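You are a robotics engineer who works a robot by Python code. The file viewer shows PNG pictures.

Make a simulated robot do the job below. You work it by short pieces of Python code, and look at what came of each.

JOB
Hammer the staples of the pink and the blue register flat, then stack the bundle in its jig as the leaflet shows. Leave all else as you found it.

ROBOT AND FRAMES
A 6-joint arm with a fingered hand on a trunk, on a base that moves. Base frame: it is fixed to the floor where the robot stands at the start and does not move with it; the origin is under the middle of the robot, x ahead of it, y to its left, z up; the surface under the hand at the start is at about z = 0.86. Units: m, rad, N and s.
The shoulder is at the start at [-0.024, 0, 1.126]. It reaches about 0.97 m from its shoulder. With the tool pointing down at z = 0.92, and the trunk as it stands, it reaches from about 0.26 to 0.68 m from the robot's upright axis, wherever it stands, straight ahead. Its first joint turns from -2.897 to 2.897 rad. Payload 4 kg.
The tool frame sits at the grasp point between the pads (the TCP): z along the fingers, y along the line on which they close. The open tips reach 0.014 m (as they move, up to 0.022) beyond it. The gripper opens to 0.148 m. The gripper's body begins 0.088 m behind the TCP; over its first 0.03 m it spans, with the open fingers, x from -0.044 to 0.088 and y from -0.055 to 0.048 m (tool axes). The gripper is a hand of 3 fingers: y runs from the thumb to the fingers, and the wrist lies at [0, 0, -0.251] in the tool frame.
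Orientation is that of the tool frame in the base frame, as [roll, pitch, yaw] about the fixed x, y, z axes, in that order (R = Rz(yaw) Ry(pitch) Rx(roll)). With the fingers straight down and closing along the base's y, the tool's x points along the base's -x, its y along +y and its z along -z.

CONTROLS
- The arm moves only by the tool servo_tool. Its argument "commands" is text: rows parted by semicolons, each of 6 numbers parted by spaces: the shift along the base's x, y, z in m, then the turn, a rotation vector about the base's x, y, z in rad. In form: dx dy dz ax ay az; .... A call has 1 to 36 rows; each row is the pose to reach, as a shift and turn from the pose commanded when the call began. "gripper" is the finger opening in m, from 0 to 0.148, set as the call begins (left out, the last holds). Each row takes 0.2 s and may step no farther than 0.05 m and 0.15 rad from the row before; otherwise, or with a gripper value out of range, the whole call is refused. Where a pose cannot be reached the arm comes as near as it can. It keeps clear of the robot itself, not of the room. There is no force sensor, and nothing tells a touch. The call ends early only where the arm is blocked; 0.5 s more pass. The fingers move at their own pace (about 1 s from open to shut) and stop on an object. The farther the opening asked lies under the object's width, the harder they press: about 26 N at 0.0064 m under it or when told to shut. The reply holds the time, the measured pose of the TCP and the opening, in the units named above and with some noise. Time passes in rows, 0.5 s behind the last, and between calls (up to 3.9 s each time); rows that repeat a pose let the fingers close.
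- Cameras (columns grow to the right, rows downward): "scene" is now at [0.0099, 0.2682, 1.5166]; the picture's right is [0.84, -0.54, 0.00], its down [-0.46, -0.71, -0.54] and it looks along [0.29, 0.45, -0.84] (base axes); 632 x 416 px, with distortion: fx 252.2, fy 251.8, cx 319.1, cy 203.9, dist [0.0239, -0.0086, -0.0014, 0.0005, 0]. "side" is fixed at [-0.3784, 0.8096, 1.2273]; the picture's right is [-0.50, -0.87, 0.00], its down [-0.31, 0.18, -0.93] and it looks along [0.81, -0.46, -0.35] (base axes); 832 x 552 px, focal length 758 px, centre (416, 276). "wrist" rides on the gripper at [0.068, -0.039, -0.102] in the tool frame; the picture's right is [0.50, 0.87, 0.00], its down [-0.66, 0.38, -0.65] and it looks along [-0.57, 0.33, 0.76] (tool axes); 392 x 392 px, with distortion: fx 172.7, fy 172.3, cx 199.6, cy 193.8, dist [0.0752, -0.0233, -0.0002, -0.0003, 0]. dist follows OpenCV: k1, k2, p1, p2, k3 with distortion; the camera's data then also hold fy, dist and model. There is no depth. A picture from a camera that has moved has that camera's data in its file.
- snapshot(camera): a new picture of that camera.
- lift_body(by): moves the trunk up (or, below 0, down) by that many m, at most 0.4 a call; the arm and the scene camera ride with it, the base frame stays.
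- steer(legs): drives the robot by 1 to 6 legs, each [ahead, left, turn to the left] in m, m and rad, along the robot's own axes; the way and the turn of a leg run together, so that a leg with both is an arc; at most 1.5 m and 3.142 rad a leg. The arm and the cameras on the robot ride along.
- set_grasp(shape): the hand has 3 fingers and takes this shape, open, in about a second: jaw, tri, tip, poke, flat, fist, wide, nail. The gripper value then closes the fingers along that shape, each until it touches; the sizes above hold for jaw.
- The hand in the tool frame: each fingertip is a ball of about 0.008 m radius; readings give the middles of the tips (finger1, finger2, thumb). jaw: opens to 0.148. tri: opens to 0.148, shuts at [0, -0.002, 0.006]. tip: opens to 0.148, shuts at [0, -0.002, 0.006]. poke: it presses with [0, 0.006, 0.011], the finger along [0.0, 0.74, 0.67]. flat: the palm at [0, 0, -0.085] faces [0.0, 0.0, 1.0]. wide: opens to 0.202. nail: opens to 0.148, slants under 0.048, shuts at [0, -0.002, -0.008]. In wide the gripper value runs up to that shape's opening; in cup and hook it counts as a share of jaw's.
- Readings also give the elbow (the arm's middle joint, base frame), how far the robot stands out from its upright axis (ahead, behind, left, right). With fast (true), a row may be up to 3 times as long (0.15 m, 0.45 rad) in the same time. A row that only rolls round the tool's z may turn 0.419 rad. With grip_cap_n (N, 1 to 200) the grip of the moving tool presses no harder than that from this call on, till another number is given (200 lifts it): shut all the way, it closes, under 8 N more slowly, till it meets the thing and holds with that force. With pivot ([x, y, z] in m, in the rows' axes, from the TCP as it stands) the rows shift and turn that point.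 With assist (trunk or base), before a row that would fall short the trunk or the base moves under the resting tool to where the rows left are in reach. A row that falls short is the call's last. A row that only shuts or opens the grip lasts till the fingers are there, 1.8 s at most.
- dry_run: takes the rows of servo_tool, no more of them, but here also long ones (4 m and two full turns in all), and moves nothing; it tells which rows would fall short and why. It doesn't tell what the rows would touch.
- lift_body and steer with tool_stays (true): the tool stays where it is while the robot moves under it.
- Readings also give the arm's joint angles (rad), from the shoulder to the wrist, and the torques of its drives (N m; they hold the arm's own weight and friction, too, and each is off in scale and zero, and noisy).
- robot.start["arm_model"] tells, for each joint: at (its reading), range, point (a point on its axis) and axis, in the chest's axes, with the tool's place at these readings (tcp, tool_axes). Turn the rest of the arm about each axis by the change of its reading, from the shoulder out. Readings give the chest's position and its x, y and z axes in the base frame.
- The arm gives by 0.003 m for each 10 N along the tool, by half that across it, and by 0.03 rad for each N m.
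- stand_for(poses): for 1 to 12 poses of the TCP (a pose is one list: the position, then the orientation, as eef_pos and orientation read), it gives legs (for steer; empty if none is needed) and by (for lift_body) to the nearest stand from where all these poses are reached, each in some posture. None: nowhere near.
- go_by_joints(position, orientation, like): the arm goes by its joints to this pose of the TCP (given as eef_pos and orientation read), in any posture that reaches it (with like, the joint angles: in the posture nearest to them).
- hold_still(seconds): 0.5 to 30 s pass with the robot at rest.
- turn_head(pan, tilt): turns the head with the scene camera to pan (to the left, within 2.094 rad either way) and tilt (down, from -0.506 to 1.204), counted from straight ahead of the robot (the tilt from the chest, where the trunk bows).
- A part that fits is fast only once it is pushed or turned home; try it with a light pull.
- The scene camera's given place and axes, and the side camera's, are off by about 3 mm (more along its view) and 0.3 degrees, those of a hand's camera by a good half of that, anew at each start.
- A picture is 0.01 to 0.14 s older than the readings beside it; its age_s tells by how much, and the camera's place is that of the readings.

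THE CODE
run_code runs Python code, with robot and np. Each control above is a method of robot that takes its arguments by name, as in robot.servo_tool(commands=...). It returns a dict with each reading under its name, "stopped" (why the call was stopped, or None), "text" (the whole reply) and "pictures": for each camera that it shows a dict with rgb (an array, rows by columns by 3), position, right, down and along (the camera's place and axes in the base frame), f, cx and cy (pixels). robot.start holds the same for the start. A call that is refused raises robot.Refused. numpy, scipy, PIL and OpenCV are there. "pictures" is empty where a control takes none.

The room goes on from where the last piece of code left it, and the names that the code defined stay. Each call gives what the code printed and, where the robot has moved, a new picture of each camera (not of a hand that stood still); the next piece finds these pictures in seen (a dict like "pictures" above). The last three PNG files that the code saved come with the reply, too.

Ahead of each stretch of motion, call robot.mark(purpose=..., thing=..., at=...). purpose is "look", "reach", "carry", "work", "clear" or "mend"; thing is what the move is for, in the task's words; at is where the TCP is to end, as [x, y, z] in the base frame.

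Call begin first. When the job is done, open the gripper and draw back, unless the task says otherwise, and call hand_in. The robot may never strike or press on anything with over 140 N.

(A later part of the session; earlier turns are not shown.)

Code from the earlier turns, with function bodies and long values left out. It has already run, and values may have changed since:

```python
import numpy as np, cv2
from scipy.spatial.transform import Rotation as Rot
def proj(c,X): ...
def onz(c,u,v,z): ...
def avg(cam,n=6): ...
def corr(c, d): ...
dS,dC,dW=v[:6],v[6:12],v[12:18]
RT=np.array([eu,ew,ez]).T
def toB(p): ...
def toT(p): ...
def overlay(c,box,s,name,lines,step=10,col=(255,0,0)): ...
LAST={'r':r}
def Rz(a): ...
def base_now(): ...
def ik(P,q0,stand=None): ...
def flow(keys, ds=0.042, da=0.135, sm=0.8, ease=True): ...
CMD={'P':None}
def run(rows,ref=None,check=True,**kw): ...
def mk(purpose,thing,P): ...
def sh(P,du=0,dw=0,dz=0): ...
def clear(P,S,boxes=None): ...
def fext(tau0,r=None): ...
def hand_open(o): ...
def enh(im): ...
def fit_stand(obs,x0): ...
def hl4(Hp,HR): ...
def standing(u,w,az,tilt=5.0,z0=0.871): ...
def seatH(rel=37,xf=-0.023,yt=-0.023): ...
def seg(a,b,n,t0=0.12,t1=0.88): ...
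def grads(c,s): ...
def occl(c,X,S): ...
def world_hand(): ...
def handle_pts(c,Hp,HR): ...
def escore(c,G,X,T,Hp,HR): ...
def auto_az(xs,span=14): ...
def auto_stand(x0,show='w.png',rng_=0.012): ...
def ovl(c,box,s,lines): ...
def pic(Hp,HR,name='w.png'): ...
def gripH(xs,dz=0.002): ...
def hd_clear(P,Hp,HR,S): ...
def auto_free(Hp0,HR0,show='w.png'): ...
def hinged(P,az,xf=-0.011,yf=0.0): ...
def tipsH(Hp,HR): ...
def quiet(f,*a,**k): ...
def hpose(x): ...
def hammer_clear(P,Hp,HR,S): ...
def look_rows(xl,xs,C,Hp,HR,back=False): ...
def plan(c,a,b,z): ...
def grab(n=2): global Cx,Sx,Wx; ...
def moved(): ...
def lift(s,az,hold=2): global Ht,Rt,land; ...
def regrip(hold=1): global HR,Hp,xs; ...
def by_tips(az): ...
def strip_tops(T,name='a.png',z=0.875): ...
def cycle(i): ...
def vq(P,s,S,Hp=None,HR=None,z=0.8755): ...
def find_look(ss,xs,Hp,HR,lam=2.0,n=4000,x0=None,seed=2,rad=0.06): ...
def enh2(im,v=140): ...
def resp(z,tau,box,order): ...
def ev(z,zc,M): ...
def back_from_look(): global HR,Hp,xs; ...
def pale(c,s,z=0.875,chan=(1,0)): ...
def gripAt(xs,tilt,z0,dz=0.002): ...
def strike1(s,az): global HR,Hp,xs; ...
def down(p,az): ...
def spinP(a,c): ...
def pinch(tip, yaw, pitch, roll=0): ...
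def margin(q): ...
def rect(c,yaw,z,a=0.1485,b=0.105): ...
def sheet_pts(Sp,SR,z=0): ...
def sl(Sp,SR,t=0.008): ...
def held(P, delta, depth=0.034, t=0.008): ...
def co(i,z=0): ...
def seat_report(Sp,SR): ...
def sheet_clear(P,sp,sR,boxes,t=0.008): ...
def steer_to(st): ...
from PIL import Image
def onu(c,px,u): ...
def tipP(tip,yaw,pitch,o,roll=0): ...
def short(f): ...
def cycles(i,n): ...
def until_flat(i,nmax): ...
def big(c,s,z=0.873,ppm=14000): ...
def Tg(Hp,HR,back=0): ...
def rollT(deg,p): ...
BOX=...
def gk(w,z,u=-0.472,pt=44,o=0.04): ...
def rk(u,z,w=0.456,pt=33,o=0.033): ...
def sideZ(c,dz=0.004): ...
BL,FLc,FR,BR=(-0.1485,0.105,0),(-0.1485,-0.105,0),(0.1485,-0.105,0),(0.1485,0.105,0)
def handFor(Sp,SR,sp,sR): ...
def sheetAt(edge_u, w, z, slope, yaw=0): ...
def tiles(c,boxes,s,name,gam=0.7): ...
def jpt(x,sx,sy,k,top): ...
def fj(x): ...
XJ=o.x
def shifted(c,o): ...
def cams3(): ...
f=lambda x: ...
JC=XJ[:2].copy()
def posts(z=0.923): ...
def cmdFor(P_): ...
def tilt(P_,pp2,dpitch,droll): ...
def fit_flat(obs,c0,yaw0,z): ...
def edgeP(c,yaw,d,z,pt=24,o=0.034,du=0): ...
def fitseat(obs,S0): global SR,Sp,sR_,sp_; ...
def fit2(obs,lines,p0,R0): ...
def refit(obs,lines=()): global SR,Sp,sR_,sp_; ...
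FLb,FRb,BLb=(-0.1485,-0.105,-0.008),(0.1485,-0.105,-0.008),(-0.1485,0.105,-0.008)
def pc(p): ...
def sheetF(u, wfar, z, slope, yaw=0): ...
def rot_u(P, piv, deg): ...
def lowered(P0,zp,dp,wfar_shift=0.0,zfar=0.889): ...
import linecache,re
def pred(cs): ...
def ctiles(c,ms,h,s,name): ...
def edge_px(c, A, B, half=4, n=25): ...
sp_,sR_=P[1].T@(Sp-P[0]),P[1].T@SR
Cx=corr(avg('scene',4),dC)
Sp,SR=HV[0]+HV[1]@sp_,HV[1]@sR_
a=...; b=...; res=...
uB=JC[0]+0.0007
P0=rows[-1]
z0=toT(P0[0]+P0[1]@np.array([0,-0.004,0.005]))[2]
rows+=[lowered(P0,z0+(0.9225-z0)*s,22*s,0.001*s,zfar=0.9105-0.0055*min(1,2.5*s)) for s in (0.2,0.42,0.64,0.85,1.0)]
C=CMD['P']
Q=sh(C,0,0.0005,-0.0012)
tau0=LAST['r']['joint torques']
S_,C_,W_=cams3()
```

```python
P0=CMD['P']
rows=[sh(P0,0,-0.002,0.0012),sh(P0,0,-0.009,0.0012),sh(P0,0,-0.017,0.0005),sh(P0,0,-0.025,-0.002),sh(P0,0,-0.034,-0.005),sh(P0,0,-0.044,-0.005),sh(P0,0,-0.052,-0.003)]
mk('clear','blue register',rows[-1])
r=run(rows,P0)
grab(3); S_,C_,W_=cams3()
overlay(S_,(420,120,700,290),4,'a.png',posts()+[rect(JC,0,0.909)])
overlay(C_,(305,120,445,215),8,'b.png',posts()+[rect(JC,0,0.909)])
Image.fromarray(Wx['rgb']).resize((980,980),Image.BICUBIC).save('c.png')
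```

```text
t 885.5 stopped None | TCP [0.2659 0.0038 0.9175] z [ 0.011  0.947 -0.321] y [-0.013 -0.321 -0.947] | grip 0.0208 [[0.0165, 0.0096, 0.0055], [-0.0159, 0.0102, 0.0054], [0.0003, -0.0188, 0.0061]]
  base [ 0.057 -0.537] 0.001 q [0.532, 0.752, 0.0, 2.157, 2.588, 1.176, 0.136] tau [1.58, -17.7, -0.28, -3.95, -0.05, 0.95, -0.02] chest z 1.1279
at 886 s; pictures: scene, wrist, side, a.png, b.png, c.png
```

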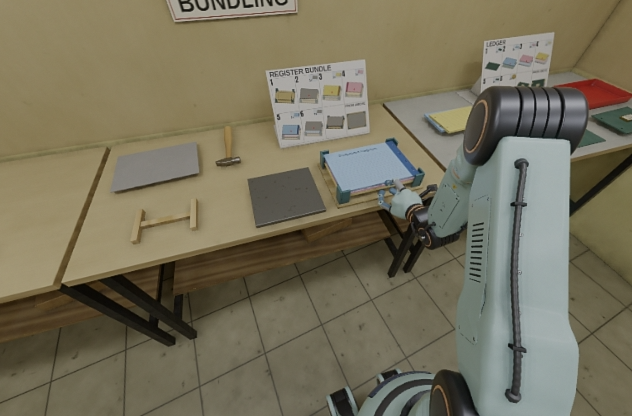

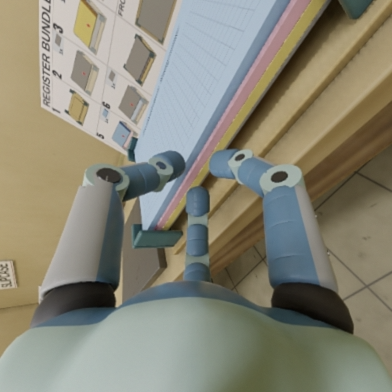

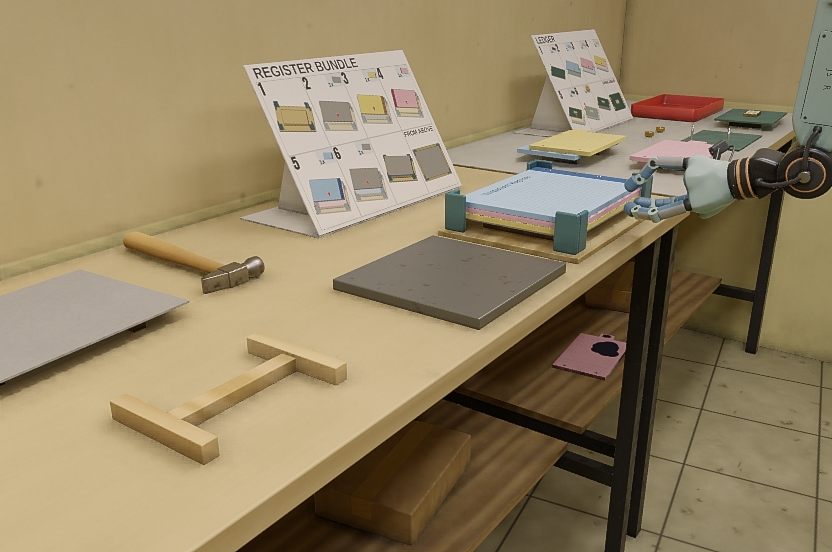

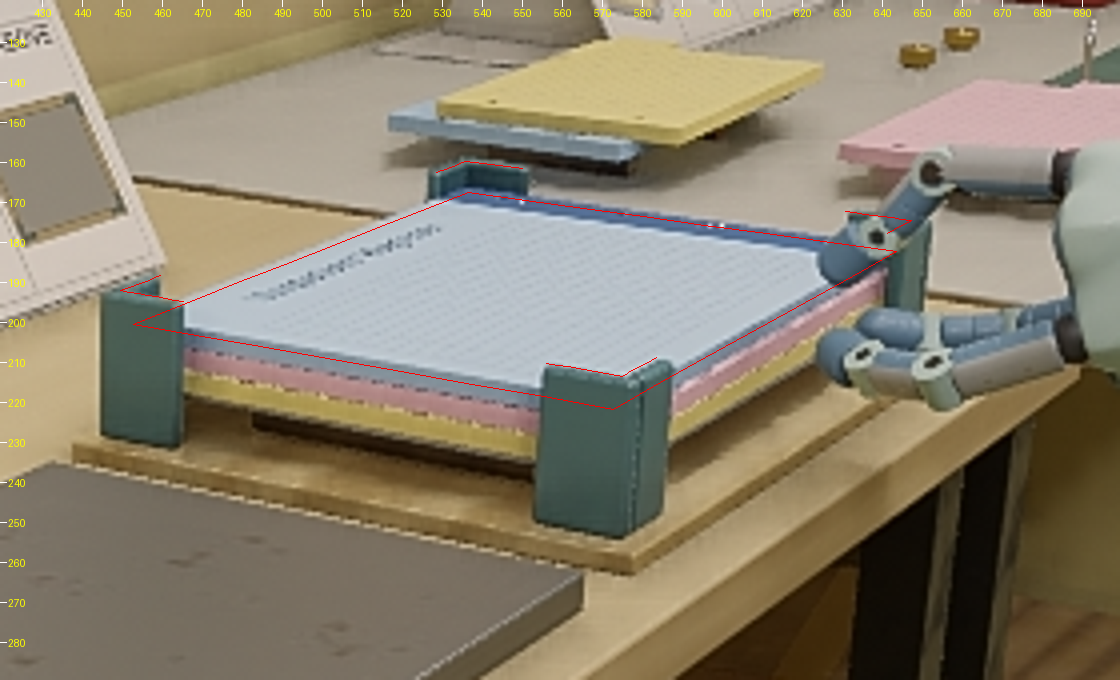

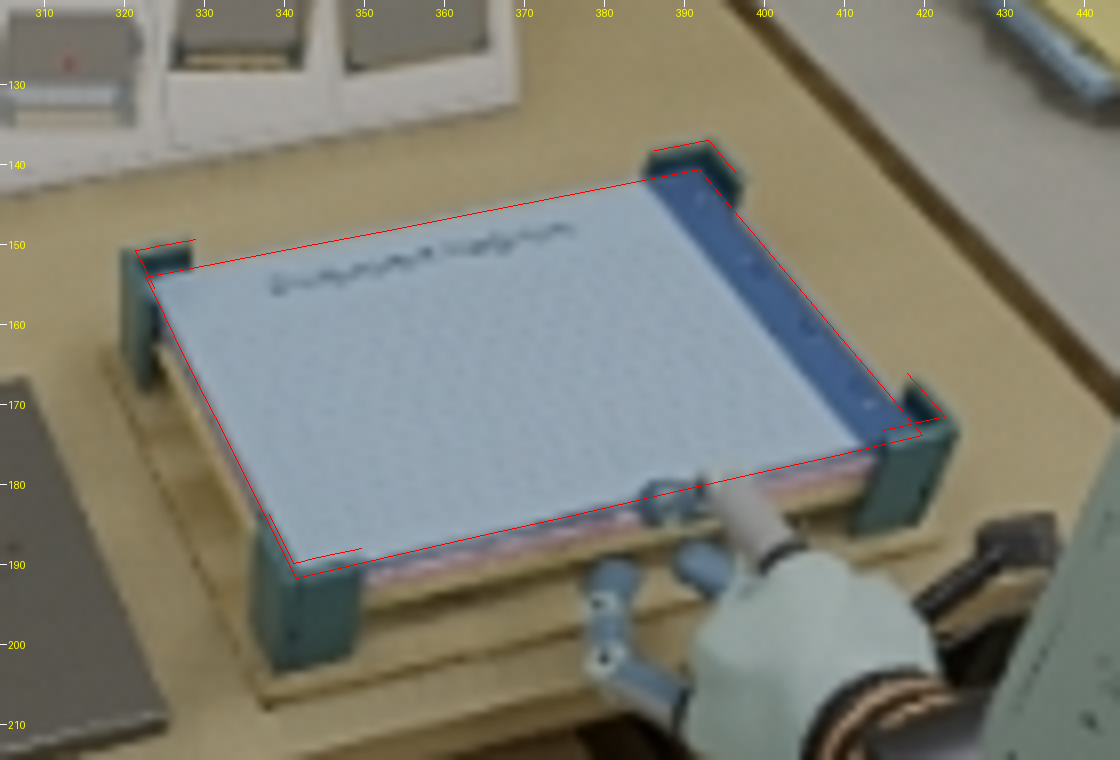

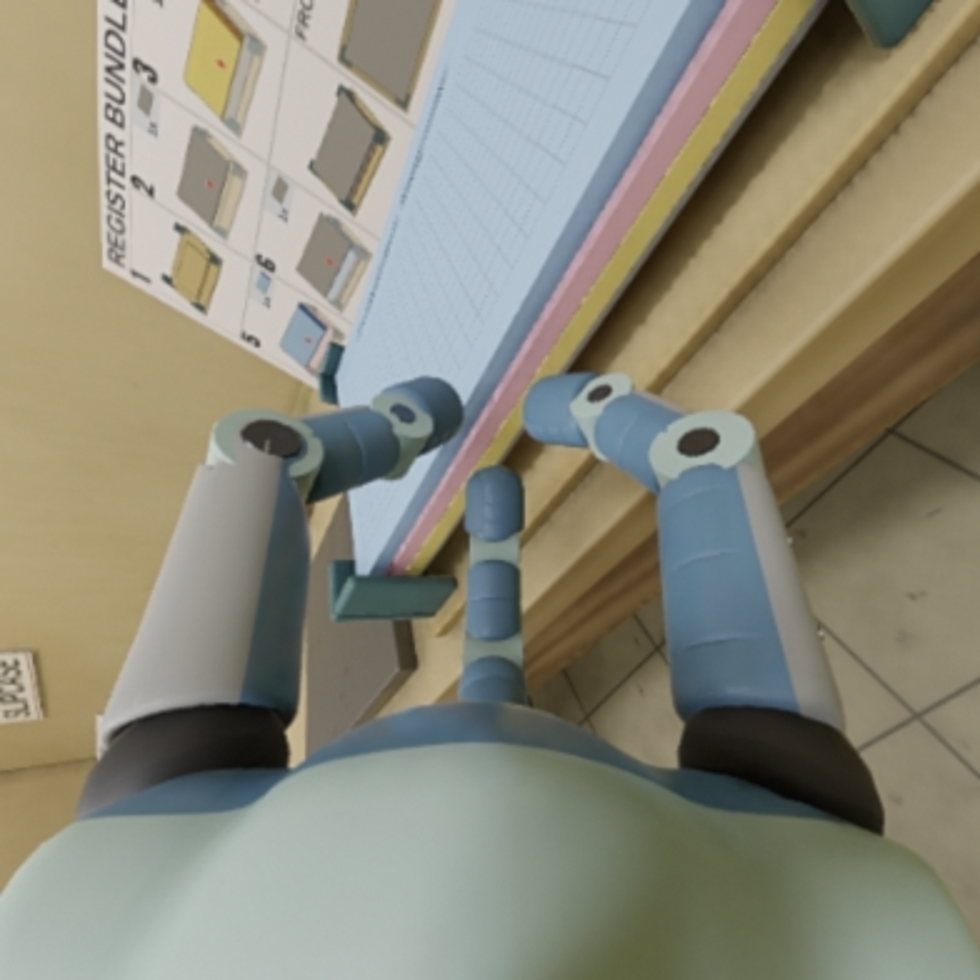

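```python
BOX['stack']=[0.1162,0.4132,0.0428,0.2528,0.909]
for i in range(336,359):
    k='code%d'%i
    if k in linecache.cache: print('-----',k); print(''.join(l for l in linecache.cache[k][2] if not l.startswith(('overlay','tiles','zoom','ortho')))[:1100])
```

```text
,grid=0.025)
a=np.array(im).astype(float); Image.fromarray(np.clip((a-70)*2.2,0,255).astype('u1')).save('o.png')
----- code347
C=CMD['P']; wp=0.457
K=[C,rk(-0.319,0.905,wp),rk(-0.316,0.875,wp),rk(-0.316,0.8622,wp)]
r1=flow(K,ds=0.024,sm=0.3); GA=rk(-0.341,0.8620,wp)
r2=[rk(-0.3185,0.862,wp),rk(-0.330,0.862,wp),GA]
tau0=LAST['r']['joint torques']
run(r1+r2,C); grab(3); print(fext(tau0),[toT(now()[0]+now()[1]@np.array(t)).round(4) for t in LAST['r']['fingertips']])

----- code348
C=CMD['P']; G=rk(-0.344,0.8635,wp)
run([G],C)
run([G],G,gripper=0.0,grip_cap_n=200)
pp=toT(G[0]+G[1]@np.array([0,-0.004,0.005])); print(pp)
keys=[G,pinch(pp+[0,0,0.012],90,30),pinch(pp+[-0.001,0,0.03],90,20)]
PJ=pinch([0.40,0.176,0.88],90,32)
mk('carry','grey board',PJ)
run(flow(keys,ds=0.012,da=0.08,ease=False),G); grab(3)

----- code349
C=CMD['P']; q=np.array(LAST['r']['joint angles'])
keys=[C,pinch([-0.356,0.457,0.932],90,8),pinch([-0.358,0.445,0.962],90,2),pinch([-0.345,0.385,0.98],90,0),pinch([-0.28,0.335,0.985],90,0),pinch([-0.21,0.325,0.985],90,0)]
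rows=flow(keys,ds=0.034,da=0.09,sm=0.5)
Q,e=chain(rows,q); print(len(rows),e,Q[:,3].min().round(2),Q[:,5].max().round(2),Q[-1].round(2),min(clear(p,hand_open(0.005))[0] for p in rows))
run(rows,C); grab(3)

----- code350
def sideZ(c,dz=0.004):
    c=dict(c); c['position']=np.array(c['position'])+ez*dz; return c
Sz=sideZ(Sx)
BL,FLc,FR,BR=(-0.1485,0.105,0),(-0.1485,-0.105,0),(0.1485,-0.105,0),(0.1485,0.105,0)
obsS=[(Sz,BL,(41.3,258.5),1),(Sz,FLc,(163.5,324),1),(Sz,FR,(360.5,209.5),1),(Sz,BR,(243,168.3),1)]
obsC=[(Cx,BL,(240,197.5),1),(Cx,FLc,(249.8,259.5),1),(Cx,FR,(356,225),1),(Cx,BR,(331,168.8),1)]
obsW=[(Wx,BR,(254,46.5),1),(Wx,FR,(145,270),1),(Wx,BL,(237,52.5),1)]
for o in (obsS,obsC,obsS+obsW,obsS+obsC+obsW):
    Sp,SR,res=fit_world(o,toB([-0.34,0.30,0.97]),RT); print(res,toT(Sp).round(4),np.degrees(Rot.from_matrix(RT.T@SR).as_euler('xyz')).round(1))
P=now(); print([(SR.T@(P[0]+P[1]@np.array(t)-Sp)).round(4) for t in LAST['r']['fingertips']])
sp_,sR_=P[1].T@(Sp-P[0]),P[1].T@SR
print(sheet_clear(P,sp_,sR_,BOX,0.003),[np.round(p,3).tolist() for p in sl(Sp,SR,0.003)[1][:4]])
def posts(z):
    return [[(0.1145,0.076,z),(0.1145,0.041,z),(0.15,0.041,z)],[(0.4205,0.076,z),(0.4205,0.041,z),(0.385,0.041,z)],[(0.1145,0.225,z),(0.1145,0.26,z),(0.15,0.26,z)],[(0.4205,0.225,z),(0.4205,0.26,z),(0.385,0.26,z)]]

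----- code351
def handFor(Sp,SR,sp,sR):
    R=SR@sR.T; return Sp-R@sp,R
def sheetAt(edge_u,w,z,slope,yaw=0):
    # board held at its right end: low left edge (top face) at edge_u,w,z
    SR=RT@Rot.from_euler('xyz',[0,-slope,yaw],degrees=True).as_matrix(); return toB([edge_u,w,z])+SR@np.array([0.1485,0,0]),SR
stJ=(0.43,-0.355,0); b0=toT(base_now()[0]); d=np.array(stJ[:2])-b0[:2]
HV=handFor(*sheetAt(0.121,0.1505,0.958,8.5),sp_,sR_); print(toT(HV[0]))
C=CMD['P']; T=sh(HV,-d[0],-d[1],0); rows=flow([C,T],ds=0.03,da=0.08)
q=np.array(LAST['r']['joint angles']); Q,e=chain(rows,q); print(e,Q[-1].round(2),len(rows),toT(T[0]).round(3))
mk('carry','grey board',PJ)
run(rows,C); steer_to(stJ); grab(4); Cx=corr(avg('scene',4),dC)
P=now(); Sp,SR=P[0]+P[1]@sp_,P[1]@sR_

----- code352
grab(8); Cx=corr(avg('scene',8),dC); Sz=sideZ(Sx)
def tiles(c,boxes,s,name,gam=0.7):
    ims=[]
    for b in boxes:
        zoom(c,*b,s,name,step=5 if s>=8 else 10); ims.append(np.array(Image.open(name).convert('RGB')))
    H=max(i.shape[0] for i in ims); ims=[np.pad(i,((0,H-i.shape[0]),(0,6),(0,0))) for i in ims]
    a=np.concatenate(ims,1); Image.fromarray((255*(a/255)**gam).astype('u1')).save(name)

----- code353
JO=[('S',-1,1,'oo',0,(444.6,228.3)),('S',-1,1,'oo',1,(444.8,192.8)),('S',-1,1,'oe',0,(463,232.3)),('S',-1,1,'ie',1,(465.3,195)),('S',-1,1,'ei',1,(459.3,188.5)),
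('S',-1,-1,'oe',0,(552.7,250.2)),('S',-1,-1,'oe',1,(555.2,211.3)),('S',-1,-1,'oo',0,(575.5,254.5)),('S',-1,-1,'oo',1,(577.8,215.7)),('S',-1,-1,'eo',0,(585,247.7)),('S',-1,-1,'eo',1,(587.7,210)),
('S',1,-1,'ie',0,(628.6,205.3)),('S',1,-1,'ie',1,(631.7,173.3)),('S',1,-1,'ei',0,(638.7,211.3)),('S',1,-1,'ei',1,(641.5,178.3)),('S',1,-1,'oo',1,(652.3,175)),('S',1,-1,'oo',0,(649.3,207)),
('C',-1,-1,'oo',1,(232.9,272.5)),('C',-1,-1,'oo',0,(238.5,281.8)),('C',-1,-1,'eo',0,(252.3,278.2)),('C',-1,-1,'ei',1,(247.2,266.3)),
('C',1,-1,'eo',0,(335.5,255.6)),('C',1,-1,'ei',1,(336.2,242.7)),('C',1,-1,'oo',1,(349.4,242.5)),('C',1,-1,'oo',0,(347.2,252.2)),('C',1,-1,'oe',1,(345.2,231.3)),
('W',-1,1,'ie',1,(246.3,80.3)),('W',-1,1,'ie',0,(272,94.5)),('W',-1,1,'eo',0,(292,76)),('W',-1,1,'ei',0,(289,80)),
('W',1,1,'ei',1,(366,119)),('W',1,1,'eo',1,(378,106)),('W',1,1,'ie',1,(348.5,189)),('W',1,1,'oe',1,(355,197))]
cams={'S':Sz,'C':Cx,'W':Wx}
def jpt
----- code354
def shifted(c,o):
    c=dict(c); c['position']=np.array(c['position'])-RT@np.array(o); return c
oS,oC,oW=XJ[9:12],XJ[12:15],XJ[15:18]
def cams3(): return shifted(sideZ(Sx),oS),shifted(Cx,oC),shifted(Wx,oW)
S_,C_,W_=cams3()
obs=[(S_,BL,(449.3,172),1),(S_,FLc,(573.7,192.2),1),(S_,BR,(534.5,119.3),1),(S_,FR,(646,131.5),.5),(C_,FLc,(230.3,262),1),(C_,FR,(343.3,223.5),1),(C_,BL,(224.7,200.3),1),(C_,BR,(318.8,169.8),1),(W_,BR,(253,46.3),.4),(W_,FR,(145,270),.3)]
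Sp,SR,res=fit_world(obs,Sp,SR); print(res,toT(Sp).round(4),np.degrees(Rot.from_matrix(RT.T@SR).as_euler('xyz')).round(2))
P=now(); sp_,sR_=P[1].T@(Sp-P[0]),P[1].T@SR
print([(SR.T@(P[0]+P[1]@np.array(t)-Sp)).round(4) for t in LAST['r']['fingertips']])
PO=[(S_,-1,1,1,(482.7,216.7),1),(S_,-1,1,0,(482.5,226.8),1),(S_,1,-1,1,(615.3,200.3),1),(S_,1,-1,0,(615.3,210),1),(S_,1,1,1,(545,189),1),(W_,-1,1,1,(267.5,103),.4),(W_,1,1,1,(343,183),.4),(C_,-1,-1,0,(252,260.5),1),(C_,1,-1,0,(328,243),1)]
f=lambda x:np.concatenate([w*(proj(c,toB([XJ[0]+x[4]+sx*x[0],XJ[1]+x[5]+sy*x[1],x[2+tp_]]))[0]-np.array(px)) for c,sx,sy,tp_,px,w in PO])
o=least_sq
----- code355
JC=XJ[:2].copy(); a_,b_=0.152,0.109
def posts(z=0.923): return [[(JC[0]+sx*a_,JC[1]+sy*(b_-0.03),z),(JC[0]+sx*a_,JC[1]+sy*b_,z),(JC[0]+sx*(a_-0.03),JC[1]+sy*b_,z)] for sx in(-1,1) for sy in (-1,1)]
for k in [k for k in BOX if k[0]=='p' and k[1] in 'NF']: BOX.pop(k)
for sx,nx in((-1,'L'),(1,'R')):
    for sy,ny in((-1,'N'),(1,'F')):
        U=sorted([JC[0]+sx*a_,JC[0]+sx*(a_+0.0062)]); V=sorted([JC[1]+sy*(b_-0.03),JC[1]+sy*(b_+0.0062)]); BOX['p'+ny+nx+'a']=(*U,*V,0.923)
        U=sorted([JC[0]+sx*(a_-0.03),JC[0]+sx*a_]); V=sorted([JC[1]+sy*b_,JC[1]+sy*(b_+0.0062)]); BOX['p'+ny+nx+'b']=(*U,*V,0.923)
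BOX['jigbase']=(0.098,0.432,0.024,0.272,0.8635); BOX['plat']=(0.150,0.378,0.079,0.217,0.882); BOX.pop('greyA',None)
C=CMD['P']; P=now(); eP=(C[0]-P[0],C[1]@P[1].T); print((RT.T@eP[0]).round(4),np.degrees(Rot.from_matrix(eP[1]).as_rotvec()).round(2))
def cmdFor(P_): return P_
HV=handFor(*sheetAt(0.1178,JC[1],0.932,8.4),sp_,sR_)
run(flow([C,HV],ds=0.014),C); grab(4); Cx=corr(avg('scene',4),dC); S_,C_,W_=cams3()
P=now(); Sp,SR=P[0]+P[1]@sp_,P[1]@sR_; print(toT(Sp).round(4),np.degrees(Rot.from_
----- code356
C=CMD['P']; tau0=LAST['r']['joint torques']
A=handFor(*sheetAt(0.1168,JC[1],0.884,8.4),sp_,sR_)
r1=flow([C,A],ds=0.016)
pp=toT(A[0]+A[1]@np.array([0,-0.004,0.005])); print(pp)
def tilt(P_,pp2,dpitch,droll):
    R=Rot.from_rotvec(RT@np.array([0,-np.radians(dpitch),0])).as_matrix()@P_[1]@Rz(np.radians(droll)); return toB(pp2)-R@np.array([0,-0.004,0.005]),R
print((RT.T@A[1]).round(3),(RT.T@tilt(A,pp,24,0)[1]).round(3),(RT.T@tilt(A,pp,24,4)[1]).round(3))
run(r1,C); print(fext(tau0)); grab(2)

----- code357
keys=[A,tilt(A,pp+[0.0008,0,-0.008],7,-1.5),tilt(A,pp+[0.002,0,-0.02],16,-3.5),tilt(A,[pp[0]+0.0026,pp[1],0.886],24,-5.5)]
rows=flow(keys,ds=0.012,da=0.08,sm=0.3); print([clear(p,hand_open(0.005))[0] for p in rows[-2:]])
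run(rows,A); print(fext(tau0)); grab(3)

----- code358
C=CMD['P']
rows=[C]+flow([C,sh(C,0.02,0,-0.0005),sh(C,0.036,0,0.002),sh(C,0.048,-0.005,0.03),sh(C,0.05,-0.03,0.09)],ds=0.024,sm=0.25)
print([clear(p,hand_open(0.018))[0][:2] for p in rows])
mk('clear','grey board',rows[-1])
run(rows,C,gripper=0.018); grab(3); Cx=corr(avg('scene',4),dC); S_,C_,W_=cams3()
at 886 s; pictures: none, as the robot has not moved
```

```python
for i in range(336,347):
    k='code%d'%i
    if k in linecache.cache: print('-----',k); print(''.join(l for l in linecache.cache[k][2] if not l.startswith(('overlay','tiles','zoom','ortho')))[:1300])
grab(6); S_,C_,W_=cams3()
cG=np.array([-0.511,0.430]); yG=3.2
overlay(S_,(0,250,360,480),4,'a.png',[rect(cG,yG,0.874)],step=20)
overlay(C_,(95,125,245,255),8,'b.png',[rect(cG,yG,0.874)],step=20)
```

```text
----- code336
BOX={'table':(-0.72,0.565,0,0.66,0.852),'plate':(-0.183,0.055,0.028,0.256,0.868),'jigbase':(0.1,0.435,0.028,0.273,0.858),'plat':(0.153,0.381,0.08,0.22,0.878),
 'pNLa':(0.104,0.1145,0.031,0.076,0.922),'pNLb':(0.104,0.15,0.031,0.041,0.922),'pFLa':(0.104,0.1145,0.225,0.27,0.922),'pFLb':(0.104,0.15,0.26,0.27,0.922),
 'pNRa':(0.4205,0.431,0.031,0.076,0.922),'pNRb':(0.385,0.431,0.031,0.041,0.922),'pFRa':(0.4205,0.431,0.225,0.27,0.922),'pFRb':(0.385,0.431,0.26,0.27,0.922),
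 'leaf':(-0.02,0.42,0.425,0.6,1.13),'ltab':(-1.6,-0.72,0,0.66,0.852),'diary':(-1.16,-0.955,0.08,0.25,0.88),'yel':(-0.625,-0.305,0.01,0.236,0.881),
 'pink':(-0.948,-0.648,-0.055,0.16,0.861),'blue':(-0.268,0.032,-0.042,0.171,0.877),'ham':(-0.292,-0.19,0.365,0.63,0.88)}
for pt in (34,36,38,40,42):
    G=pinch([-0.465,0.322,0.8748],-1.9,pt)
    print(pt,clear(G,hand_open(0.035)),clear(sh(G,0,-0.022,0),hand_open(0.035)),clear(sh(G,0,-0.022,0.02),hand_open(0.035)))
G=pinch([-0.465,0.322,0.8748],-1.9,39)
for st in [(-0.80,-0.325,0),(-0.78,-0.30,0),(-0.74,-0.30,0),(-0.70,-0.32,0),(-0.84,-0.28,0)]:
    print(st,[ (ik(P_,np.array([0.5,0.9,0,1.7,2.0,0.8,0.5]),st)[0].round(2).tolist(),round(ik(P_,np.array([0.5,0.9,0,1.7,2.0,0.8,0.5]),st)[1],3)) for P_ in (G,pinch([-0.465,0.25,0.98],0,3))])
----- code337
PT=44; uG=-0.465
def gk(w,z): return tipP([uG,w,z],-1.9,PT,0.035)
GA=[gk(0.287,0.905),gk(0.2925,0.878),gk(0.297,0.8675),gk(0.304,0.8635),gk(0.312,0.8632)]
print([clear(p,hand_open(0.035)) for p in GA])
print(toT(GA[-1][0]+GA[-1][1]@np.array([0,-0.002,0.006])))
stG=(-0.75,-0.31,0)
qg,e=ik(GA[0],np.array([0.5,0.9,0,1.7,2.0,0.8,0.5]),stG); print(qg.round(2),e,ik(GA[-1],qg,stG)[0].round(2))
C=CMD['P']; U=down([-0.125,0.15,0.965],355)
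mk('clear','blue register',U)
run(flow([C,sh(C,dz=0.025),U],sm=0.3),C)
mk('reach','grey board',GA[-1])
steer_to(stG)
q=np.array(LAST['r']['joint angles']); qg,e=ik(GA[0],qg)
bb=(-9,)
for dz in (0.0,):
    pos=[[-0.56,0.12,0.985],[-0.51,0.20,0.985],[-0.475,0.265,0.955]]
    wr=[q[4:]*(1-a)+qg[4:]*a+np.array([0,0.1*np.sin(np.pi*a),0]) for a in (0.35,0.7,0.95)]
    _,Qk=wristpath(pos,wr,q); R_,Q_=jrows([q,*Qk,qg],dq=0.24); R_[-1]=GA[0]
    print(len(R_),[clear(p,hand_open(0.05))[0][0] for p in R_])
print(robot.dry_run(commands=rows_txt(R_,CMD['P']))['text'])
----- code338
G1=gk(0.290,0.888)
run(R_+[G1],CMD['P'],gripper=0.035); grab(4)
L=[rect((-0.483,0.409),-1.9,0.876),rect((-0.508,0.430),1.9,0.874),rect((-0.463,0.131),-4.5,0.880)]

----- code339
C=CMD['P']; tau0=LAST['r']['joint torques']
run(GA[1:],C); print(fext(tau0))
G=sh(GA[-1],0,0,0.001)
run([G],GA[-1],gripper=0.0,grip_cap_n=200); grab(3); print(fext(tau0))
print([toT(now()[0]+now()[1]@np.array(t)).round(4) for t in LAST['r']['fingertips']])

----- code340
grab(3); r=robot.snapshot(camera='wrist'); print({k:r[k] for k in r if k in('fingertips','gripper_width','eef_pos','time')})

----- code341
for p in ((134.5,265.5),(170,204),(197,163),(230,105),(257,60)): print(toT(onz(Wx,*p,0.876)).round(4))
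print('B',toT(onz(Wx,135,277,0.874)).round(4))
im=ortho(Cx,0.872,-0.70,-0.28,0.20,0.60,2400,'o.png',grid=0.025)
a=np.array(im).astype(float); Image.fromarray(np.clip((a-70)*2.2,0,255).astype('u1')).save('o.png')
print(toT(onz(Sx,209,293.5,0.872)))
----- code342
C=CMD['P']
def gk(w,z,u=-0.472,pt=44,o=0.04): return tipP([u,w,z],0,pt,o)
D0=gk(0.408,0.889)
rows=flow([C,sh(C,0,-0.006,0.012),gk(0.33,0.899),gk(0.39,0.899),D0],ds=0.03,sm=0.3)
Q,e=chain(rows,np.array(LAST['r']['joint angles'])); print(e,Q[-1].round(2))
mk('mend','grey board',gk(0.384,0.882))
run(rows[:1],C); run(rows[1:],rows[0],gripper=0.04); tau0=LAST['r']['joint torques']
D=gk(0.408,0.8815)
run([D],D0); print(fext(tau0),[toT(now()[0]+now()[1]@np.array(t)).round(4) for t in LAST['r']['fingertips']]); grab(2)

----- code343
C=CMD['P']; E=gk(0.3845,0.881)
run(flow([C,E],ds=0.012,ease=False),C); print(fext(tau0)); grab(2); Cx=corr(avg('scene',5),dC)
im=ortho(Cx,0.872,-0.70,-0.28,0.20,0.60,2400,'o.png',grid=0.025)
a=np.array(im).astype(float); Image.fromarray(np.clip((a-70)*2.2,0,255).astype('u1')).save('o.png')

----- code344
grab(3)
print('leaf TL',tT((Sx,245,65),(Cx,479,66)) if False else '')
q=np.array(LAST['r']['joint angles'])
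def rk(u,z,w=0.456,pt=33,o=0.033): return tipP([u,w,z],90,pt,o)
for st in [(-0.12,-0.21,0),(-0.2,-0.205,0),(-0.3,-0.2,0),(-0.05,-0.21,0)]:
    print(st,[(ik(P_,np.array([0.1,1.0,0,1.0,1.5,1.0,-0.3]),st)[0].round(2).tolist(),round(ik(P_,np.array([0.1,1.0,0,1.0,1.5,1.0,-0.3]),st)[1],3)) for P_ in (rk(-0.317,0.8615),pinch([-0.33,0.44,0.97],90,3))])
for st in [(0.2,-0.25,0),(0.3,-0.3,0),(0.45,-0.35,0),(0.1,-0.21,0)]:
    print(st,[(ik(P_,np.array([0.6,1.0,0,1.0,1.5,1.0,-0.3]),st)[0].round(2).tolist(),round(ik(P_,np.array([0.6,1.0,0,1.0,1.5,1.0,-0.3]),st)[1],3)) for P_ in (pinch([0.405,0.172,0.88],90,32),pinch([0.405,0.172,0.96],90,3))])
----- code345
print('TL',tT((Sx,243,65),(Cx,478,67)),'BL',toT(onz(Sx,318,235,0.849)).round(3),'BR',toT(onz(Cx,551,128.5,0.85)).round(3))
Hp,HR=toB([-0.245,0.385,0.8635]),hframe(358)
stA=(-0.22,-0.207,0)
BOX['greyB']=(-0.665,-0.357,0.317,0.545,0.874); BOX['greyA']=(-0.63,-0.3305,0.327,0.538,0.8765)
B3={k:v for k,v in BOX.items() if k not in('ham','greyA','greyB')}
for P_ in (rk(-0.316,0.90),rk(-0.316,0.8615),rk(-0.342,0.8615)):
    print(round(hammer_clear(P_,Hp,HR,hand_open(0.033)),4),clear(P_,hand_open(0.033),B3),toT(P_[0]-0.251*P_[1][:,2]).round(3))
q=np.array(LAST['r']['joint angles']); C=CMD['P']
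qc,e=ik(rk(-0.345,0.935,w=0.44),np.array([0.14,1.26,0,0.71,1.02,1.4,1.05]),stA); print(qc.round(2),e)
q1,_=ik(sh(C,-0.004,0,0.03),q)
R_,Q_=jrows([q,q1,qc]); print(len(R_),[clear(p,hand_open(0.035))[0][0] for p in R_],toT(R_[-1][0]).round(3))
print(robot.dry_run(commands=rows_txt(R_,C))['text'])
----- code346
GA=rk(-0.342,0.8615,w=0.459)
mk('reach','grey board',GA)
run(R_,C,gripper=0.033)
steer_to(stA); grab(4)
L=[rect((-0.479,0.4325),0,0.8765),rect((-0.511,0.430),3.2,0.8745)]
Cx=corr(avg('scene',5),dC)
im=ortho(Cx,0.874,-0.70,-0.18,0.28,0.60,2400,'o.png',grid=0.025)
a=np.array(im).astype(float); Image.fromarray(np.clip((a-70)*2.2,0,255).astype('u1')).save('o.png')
at 886 s; pictures: a.png, b.png
```

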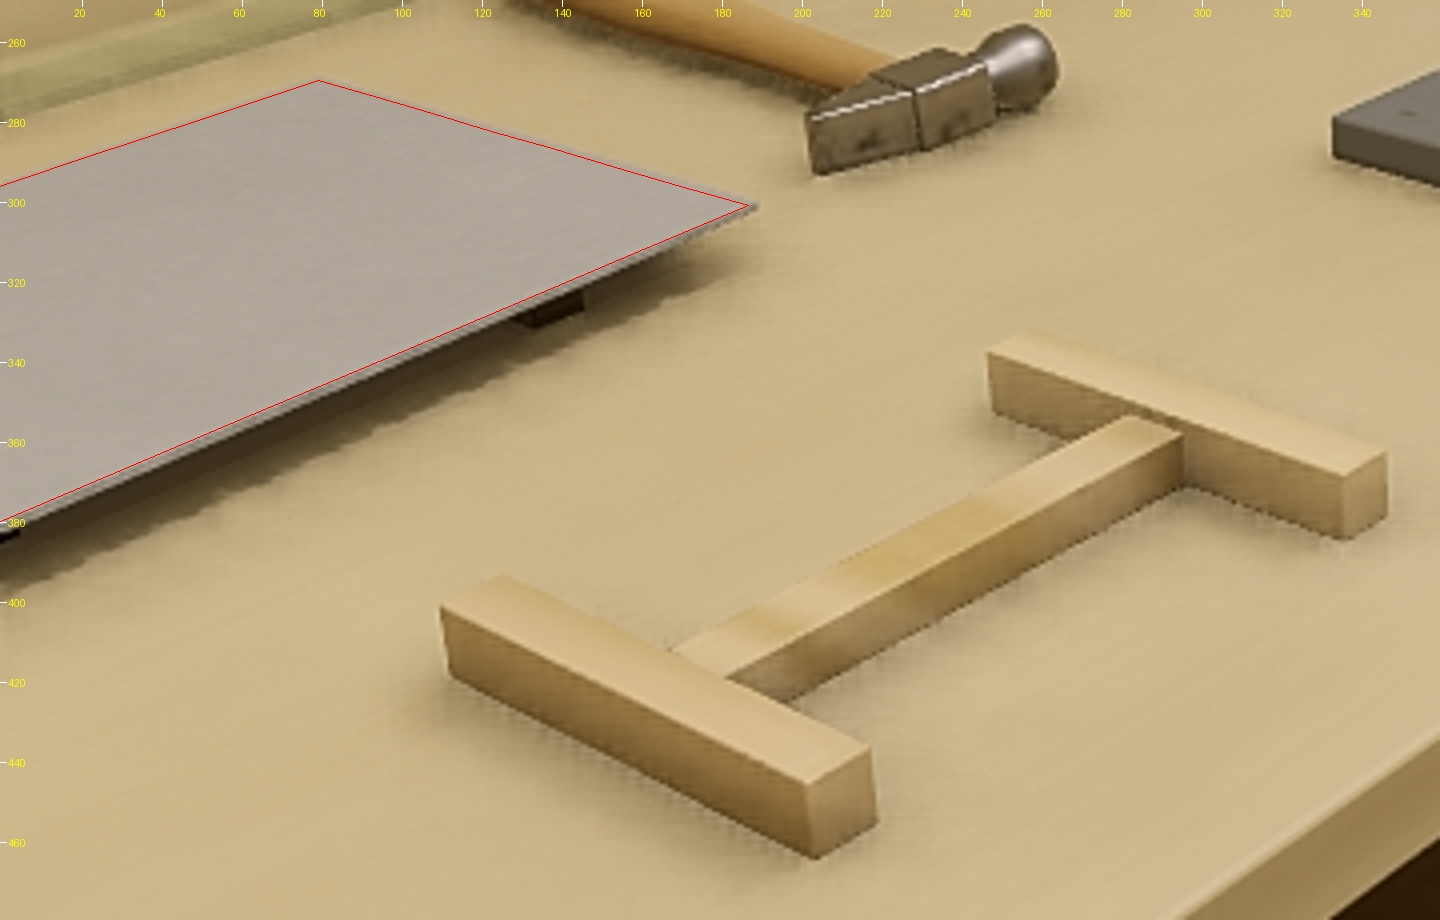

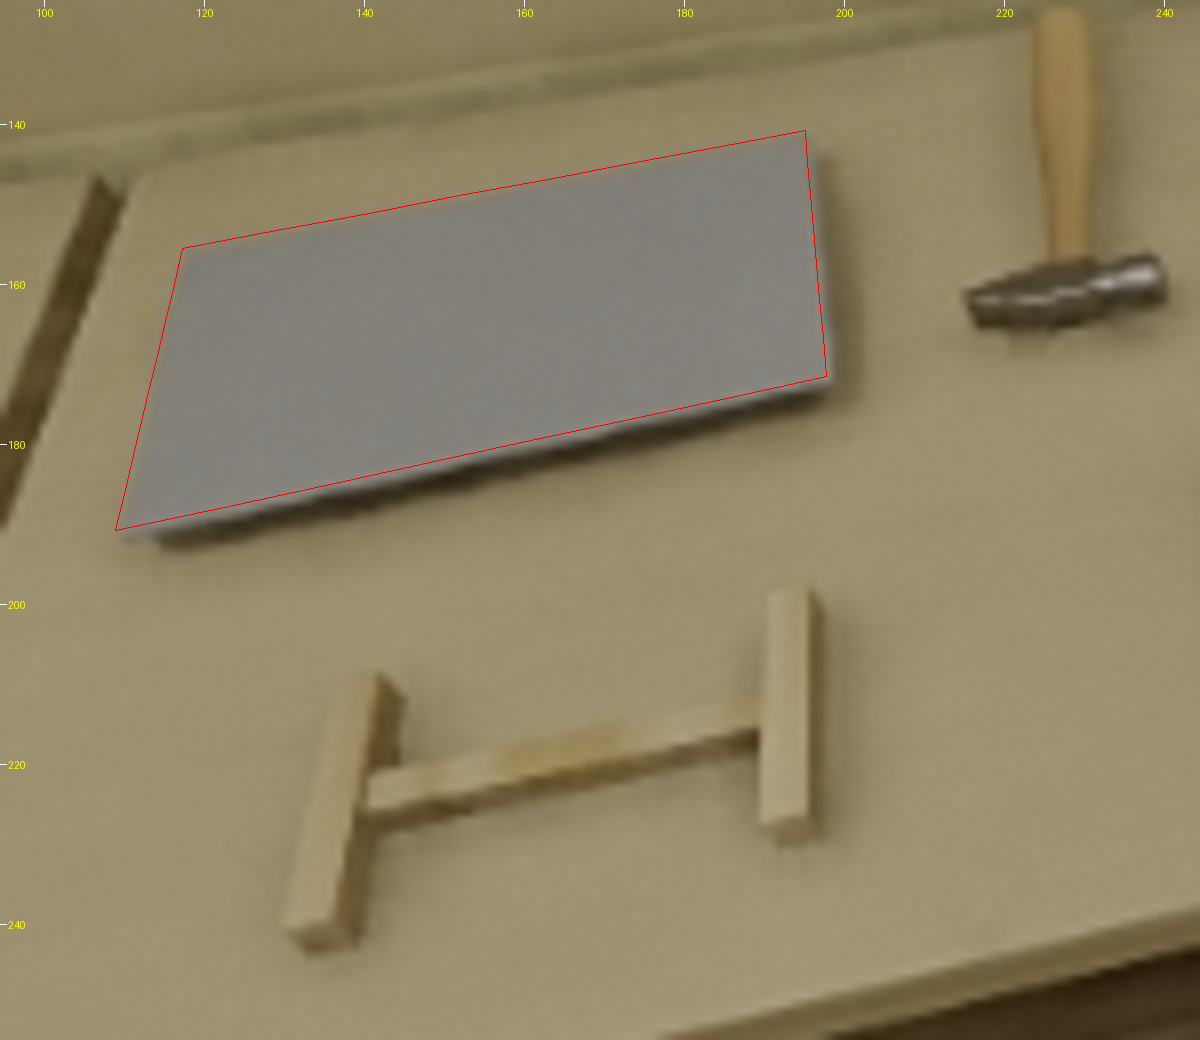

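```python
for nm,px in (('Lleg',[(109.5,401.3),(125,393),(201.5,445.3),(217,436.5)]),('Rleg',[(146.3+100,337.5),(259,332),(335.5,368.5),(346,362.3)])):
    print(nm,[toT(onz(S_,*p,0.872)).round(3).tolist() for p in px])
print('bar',[toT(onz(S_,*p,0.868)).round(3).tolist() for p in ((167,412),(181,419),(282,353),(295,358))])
print('greyFR',toT(onz(S_,188.5,300.7,0.874)).round(4),'BR',toT(onz(S_,79.5,269,0.874)).round(4))
print('grey riser leg foot',toT(onz(S_,145.5,327,0.852)).round(3),toT(onz(S_,132,331.5,0.852)).round(3))
B2={k:v for k,v in BOX.items() if k not in('riser','greyB')}
B2.update(rL=(-0.59,-0.545,0.085,0.235,0.872),rR=(-0.39,-0.345,0.07,0.22,0.872),rB=(-0.57,-0.37,0.13,0.175,0.87))
q0=np.array(LAST['r']['joint angles'])
for pt in (20,22,24,26,28):
    G=edgeP(cG,yG,0.014,0.8622,pt=pt,o=0.03); A=edgeP(cG,yG,-0.022,0.8622,pt=pt,o=0.03)
    S=hand_open(0.03)
    print(pt,clear(G,S,B2),clear(A,S,B2),clear(A,S[18:],B2))
    print('   ',[ (ik(G,q0,st)[0].round(2).tolist(),round(ik(G,q0,st)[1],4)) for st in ((-0.72,-0.30,0),(-0.72,-0.33,0))])
print(hand_open(0.03)[18:].round(3))
```

```text
Lleg [[-0.553, 0.2, 0.872], [-0.535, 0.202, 0.872], [-0.552, 0.072, 0.872], [-0.535, 0.072, 0.872]]
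Rleg [[-0.384, 0.2, 0.872], [-0.365, 0.2, 0.872], [-0.382, 0.072, 0.872], [-0.366, 0.072, 0.872]]
bar [[-0.53, 0.147, 0.868], [-0.531, 0.126, 0.868], [-0.383, 0.147, 0.868], [-0.383, 0.127, 0.868]]
greyFR [-0.3542  0.334   0.874 ] BR [-0.3661  0.5475  0.874 ]
grey riser leg foot [-0.404  0.355  0.852] [-0.421  0.357  0.852]
20 [(-0.0022, 'table', 3), (0.0104, 'rB', 45)] [(-0.0058, 'rL', 10), (-0.0022, 'table', 3)] [(0.0002, 'rB', 15), (0.0097, 'table', 3)]
    [([0.47, 0.93, 0.0, 1.78, 2.52, 0.99, 0.24], np.float64(0.0)), ([0.44, 0.96, 0.0, 1.68, 2.52, 0.92, 0.28], np.float64(0.0))]
22 [(-0.0007, 'table', 3), (0.0136, 'rL', 11)] [(-0.0043, 'rL', 10), (-0.0007, 'table', 3)] [(0.0048, 'rB', 15), (0.0135, 'table', 3)]
    [([0.46, 0.91, 0.0, 1.78, 2.51, 0.94, 0.26], np.float64(0.0)), ([0.44, 0.94, 0.0, 1.68, 2.5, 0.88, 0.3], np.float64(0.0))]
24 [(0.0007, 'table', 0), (0.0165, 'rL', 11)] [(-0.0025, 'rL', 10), (0.0007, 'table', 0)] [(0.0094, 'rB', 15), (0.0173, 'table', 3)]
    [([0.46, 0.9, 0.0, 1.78, 2.49, 0.89, 0.28], np.float64(0.0)), ([0.44, 0.93, 0.0, 1.67, 2.48, 0.83, 0.33], np.float64(0.0))]
26 [(0.0007, 'table', 0), (0.0195, 'rL', 11)] [(-0.0005, 'rL', 10), (0.0007, 'table', 0)] [(0.014, 'rB', 15), (0.0211, 'table', 3)]
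    [([0.46, 0.88, 0.0, 1.77, 2.47, 0.84, 0.3], np.float64(0.0)), ([0.43, 0.92, 0.0, 1.67, 2.46, 0.78, 0.35], np.float64(0.0))]
28 [(0.0007, 'table', 0), (0.0217, 'rL', 22)] [(0.0007, 'table', 0), (0.0016, 'rL', 10)] [(0.0172, 'rB', 3), (0.0233, 'rL', 4)]
    [([0.45, 0.87, 0.0, 1.77, 2.45, 0.79, 0.33], np.float64(0.0)), ([0.43, 0.9, 0.0, 1.66, 2.43, 0.73, 0.38], np.float64(0.0))]
[[ 0.04   0.    -0.1    0.01 ]
 [ 0.035  0.02  -0.1    0.01 ]
 [ 0.02   0.035 -0.1    0.01 ]
 [ 0.     0.04  -0.1    0.01 ]
 [-0.02   0.035 -0.1    0.01 ]
 [-0.035  0.02  -0.1    0.01 ]
 [-0.04   0.    -0.1    0.01 ]
 [-0.035 -0.02  -0.1    0.01 ]
 [-0.02  -0.035 -0.1    0.01 ]
 [-0.    -0.04  -0.1    0.01 ]
 [ 0.02  -0.035 -0.1    0.01 ]
 [ 0.035 -0.02  -0.1    0.01 ]
 [ 0.04   0.    -0.125  0.01 ]
 [ 0.035  0.02  -0.125  0.01 ]
 [ 0.02   0.035 -0.125  0.01 ]
 [ 0.     0.04  -0.125  0.01 ]
 [-0.02   0.035 -0.125  0.01 ]
 [-0.035  0.02  -0.125  0.01 ]
 [-0.04   0.    -0.125  0.01 ]
 [-0.035 -0.02  -0.125  0.01 ]
 [-0.02  -0.035 -0.125  0.01 ]
 [-0.    -0.04  -0.125  0.01 ]
 [ 0.02  -0.035 -0.125  0.01 ]
 [ 0.035 -0.02  -0.125  0.01 ]
 [ 0.04   0.    -0.15   0.01 ]
 [ 0.035  0.02  -0.15   0.01 ]
 [ 0.02   0.035 -0.15   0.01 ]
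 [ 0.     0.04  -0.15   0.01 ]
 [-0.02   0.035 -0.15   0.01 ]
 [-0.035  0.02  -0.15   0.01 ]
 [-0.04   0.    -0.15   0.01 ]
 [-0.035 -0.02  -0.15   0.01 ]
 [-0.02  -0.035 -0.15   0.01 ]
 [-0.    -0.04  -0.15   0.01 ]
 [ 0.02  -0.035 -0.15   0.01 ]
 [ 0.035 -0.02  -0.15   0.01 ]
 [ 0.04   0.    -0.18   0.01 ]
 [ 0.035  0.02  -0.18   0.01 ]
 [ 0.02   0.035 -0.18   0.01 ]
 [ 0.     0.04  -0.18   0.01 ]
 [-0.02   0.035 -0.18   0.01 ]
 [-0.035  0.02  -0.18   0.01 ]
 [-0.04   0.    -0.18   0.01 ]
 [-0.035 -0.02  -0.18   0.01 ]
 [-0.02  -0.035 -0.18   0.01 ]
 [-0.    -0.04  -0.18   0.01 ]
 [ 0.02  -0.035 -0.18   0.01 ]
 [ 0.035 -0.02  -0.18   0.01 ]
 [ 0.04   0.    -0.21   0.025]
 [ 0.035  0.02  -0.21   0.025]
 [ 0.02   0.035 -0.21   0.025]
 [ 0.     0.04  -0.21   0.025]
 [-0.02   0.035 -0.21   0.025]
 [-0.035  0.02  -0.21   0.025]
 [-0.04   0.    -0.21   0.025]
 [-0.035 -0.02  -0.21   0.025]
 [-0.02  -0.035 -0.21   0.025]
 [-0.    -0.04  -0.21   0.025]
 [ 0.02  -0.035 -0.21   0.025]
 [ 0.035 -0.02  -0.21   0.025]
 [ 0.04   0.    -0.25   0.025]
 [ 0.035  0.02  -0.25   0.025]
 [ 0.02   0.035 -0.25   0.025]
 [ 0.     0.04  -0.25   0.025]
 [-0.02   0.035 -0.25   0.025]
 [-0.035  0.02  -0.25   0.025]
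 [-0.04   0.    -0.25   0.025]
 [-0.035 -0.02  -0.25   0.025]
 [-0.02  -0.035 -0.25   0.025]
 [-0.    -0.04  -0.25   0.025]
 [ 0.02  -0.035 -0.25   0.025]
 [ 0.035 -0.02  -0.25   0.025]
 [ 0.072 -0.042 -0.108  0.02 ]
 [ 0.06  -0.035 -0.125  0.016]]
at 886 s; pictures: none, as the robot has not moved
```

```python
BOX.pop('riser',None)
BOX.update(rL=(-0.557,-0.531,0.068,0.206,0.872),rR=(-0.388,-0.361,0.068,0.204,0.872),rB=(-0.54,-0.38,0.122,0.151,0.869))
cG=np.array([-0.5095,0.4305]); yG=3.2
stG=(-0.725,-0.32,0)
C=CMD['P']
U=pinch([0.272,0.005,0.975],2,24)
rows=flow([C,sh(C,0,-0.004,0.025),U],ds=0.03,sm=0.4)
b0=toT(base_now()[0]); d=np.array(stG[:2])-b0[:2]
print(min(clear(sh(U,*(d*s),0),hand_open(0.027))[0] for s in np.linspace(0,1,60)))
G=edgeP(cG,yG,0.013,0.862,pt=25,o=0.027)
mk('reach','grey board',G)
run(rows,C,gripper=0.027)
steer_to(stG); grab(3); Cx=corr(avg('scene',5),dC); S_,C_,W_=cams3()
Sp,SR=toB([*cG,0.874]),RT@Rz(np.radians(yG))
ctiles(C_,[BL,FLc,BR,FR],9,18,'c.png')
overlay(W_,(60,0,392,340),3,'w.png',[rect(cG,yG,0.874)],step=20)
pred([(C_,'C BL',BL),(C_,'C FLc',FLc),(C_,'C BR',BR),(C_,'C FR',FR),(W_,'W FLc',FLc),(W_,'W FR',FR),(W_,'W BR',BR),(W_,'W BL',BL)])
```

```text
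(0.0286, 'pNLa', 0)
t 886.7 stopped None | TCP [ 0.2727 -0.0046  0.9748] z [-0.031  0.913 -0.407] y [ 0.017 -0.407 -0.913] | grip 0.0251 [[0.0195, 0.0107, 0.0057], [-0.0183, 0.0106, 0.006], [0.0002, -0.0204, 0.0064]]
  base [ 0.057 -0.537] 0.001 q [0.585, 0.55, 0.0, 2.18, 2.398, 0.962, 0.279] tau [1.47, -15.86, -0.07, -4.78, 0.24, 0.98, -0.1] chest z 1.1282
t 894.2 stopped None | TCP [-0.5391  0.2071  0.9756] z [-0.052  0.912 -0.408] y [ 0.026 -0.407 -0.913] | grip 0.0251 [[0.0195, 0.0107, 0.0057], [-0.0183, 0.0106, 0.006], [0.0002, -0.0204, 0.0064]]
  base [-0.741 -0.334] 0.019 q [0.586, 0.55, 0.0, 2.182, 2.398, 0.962, 0.279] tau [1.63, -16.12, -0.2, -4.6, 0.03, 0.92, 0.03] chest z 1.1289
C BL [327.2 150.4]
C FLc [346.9 183.8]
C BR [390.5 136.6]
C FR [417.5 166.2]
W FLc [191.7 184. ]
W FR [362.5 -61.6]
W BR [242.1 -63.2]
W BL [163.7 122.3]
at 894 s; pictures: scene, wrist, side, c.png, w.png
```

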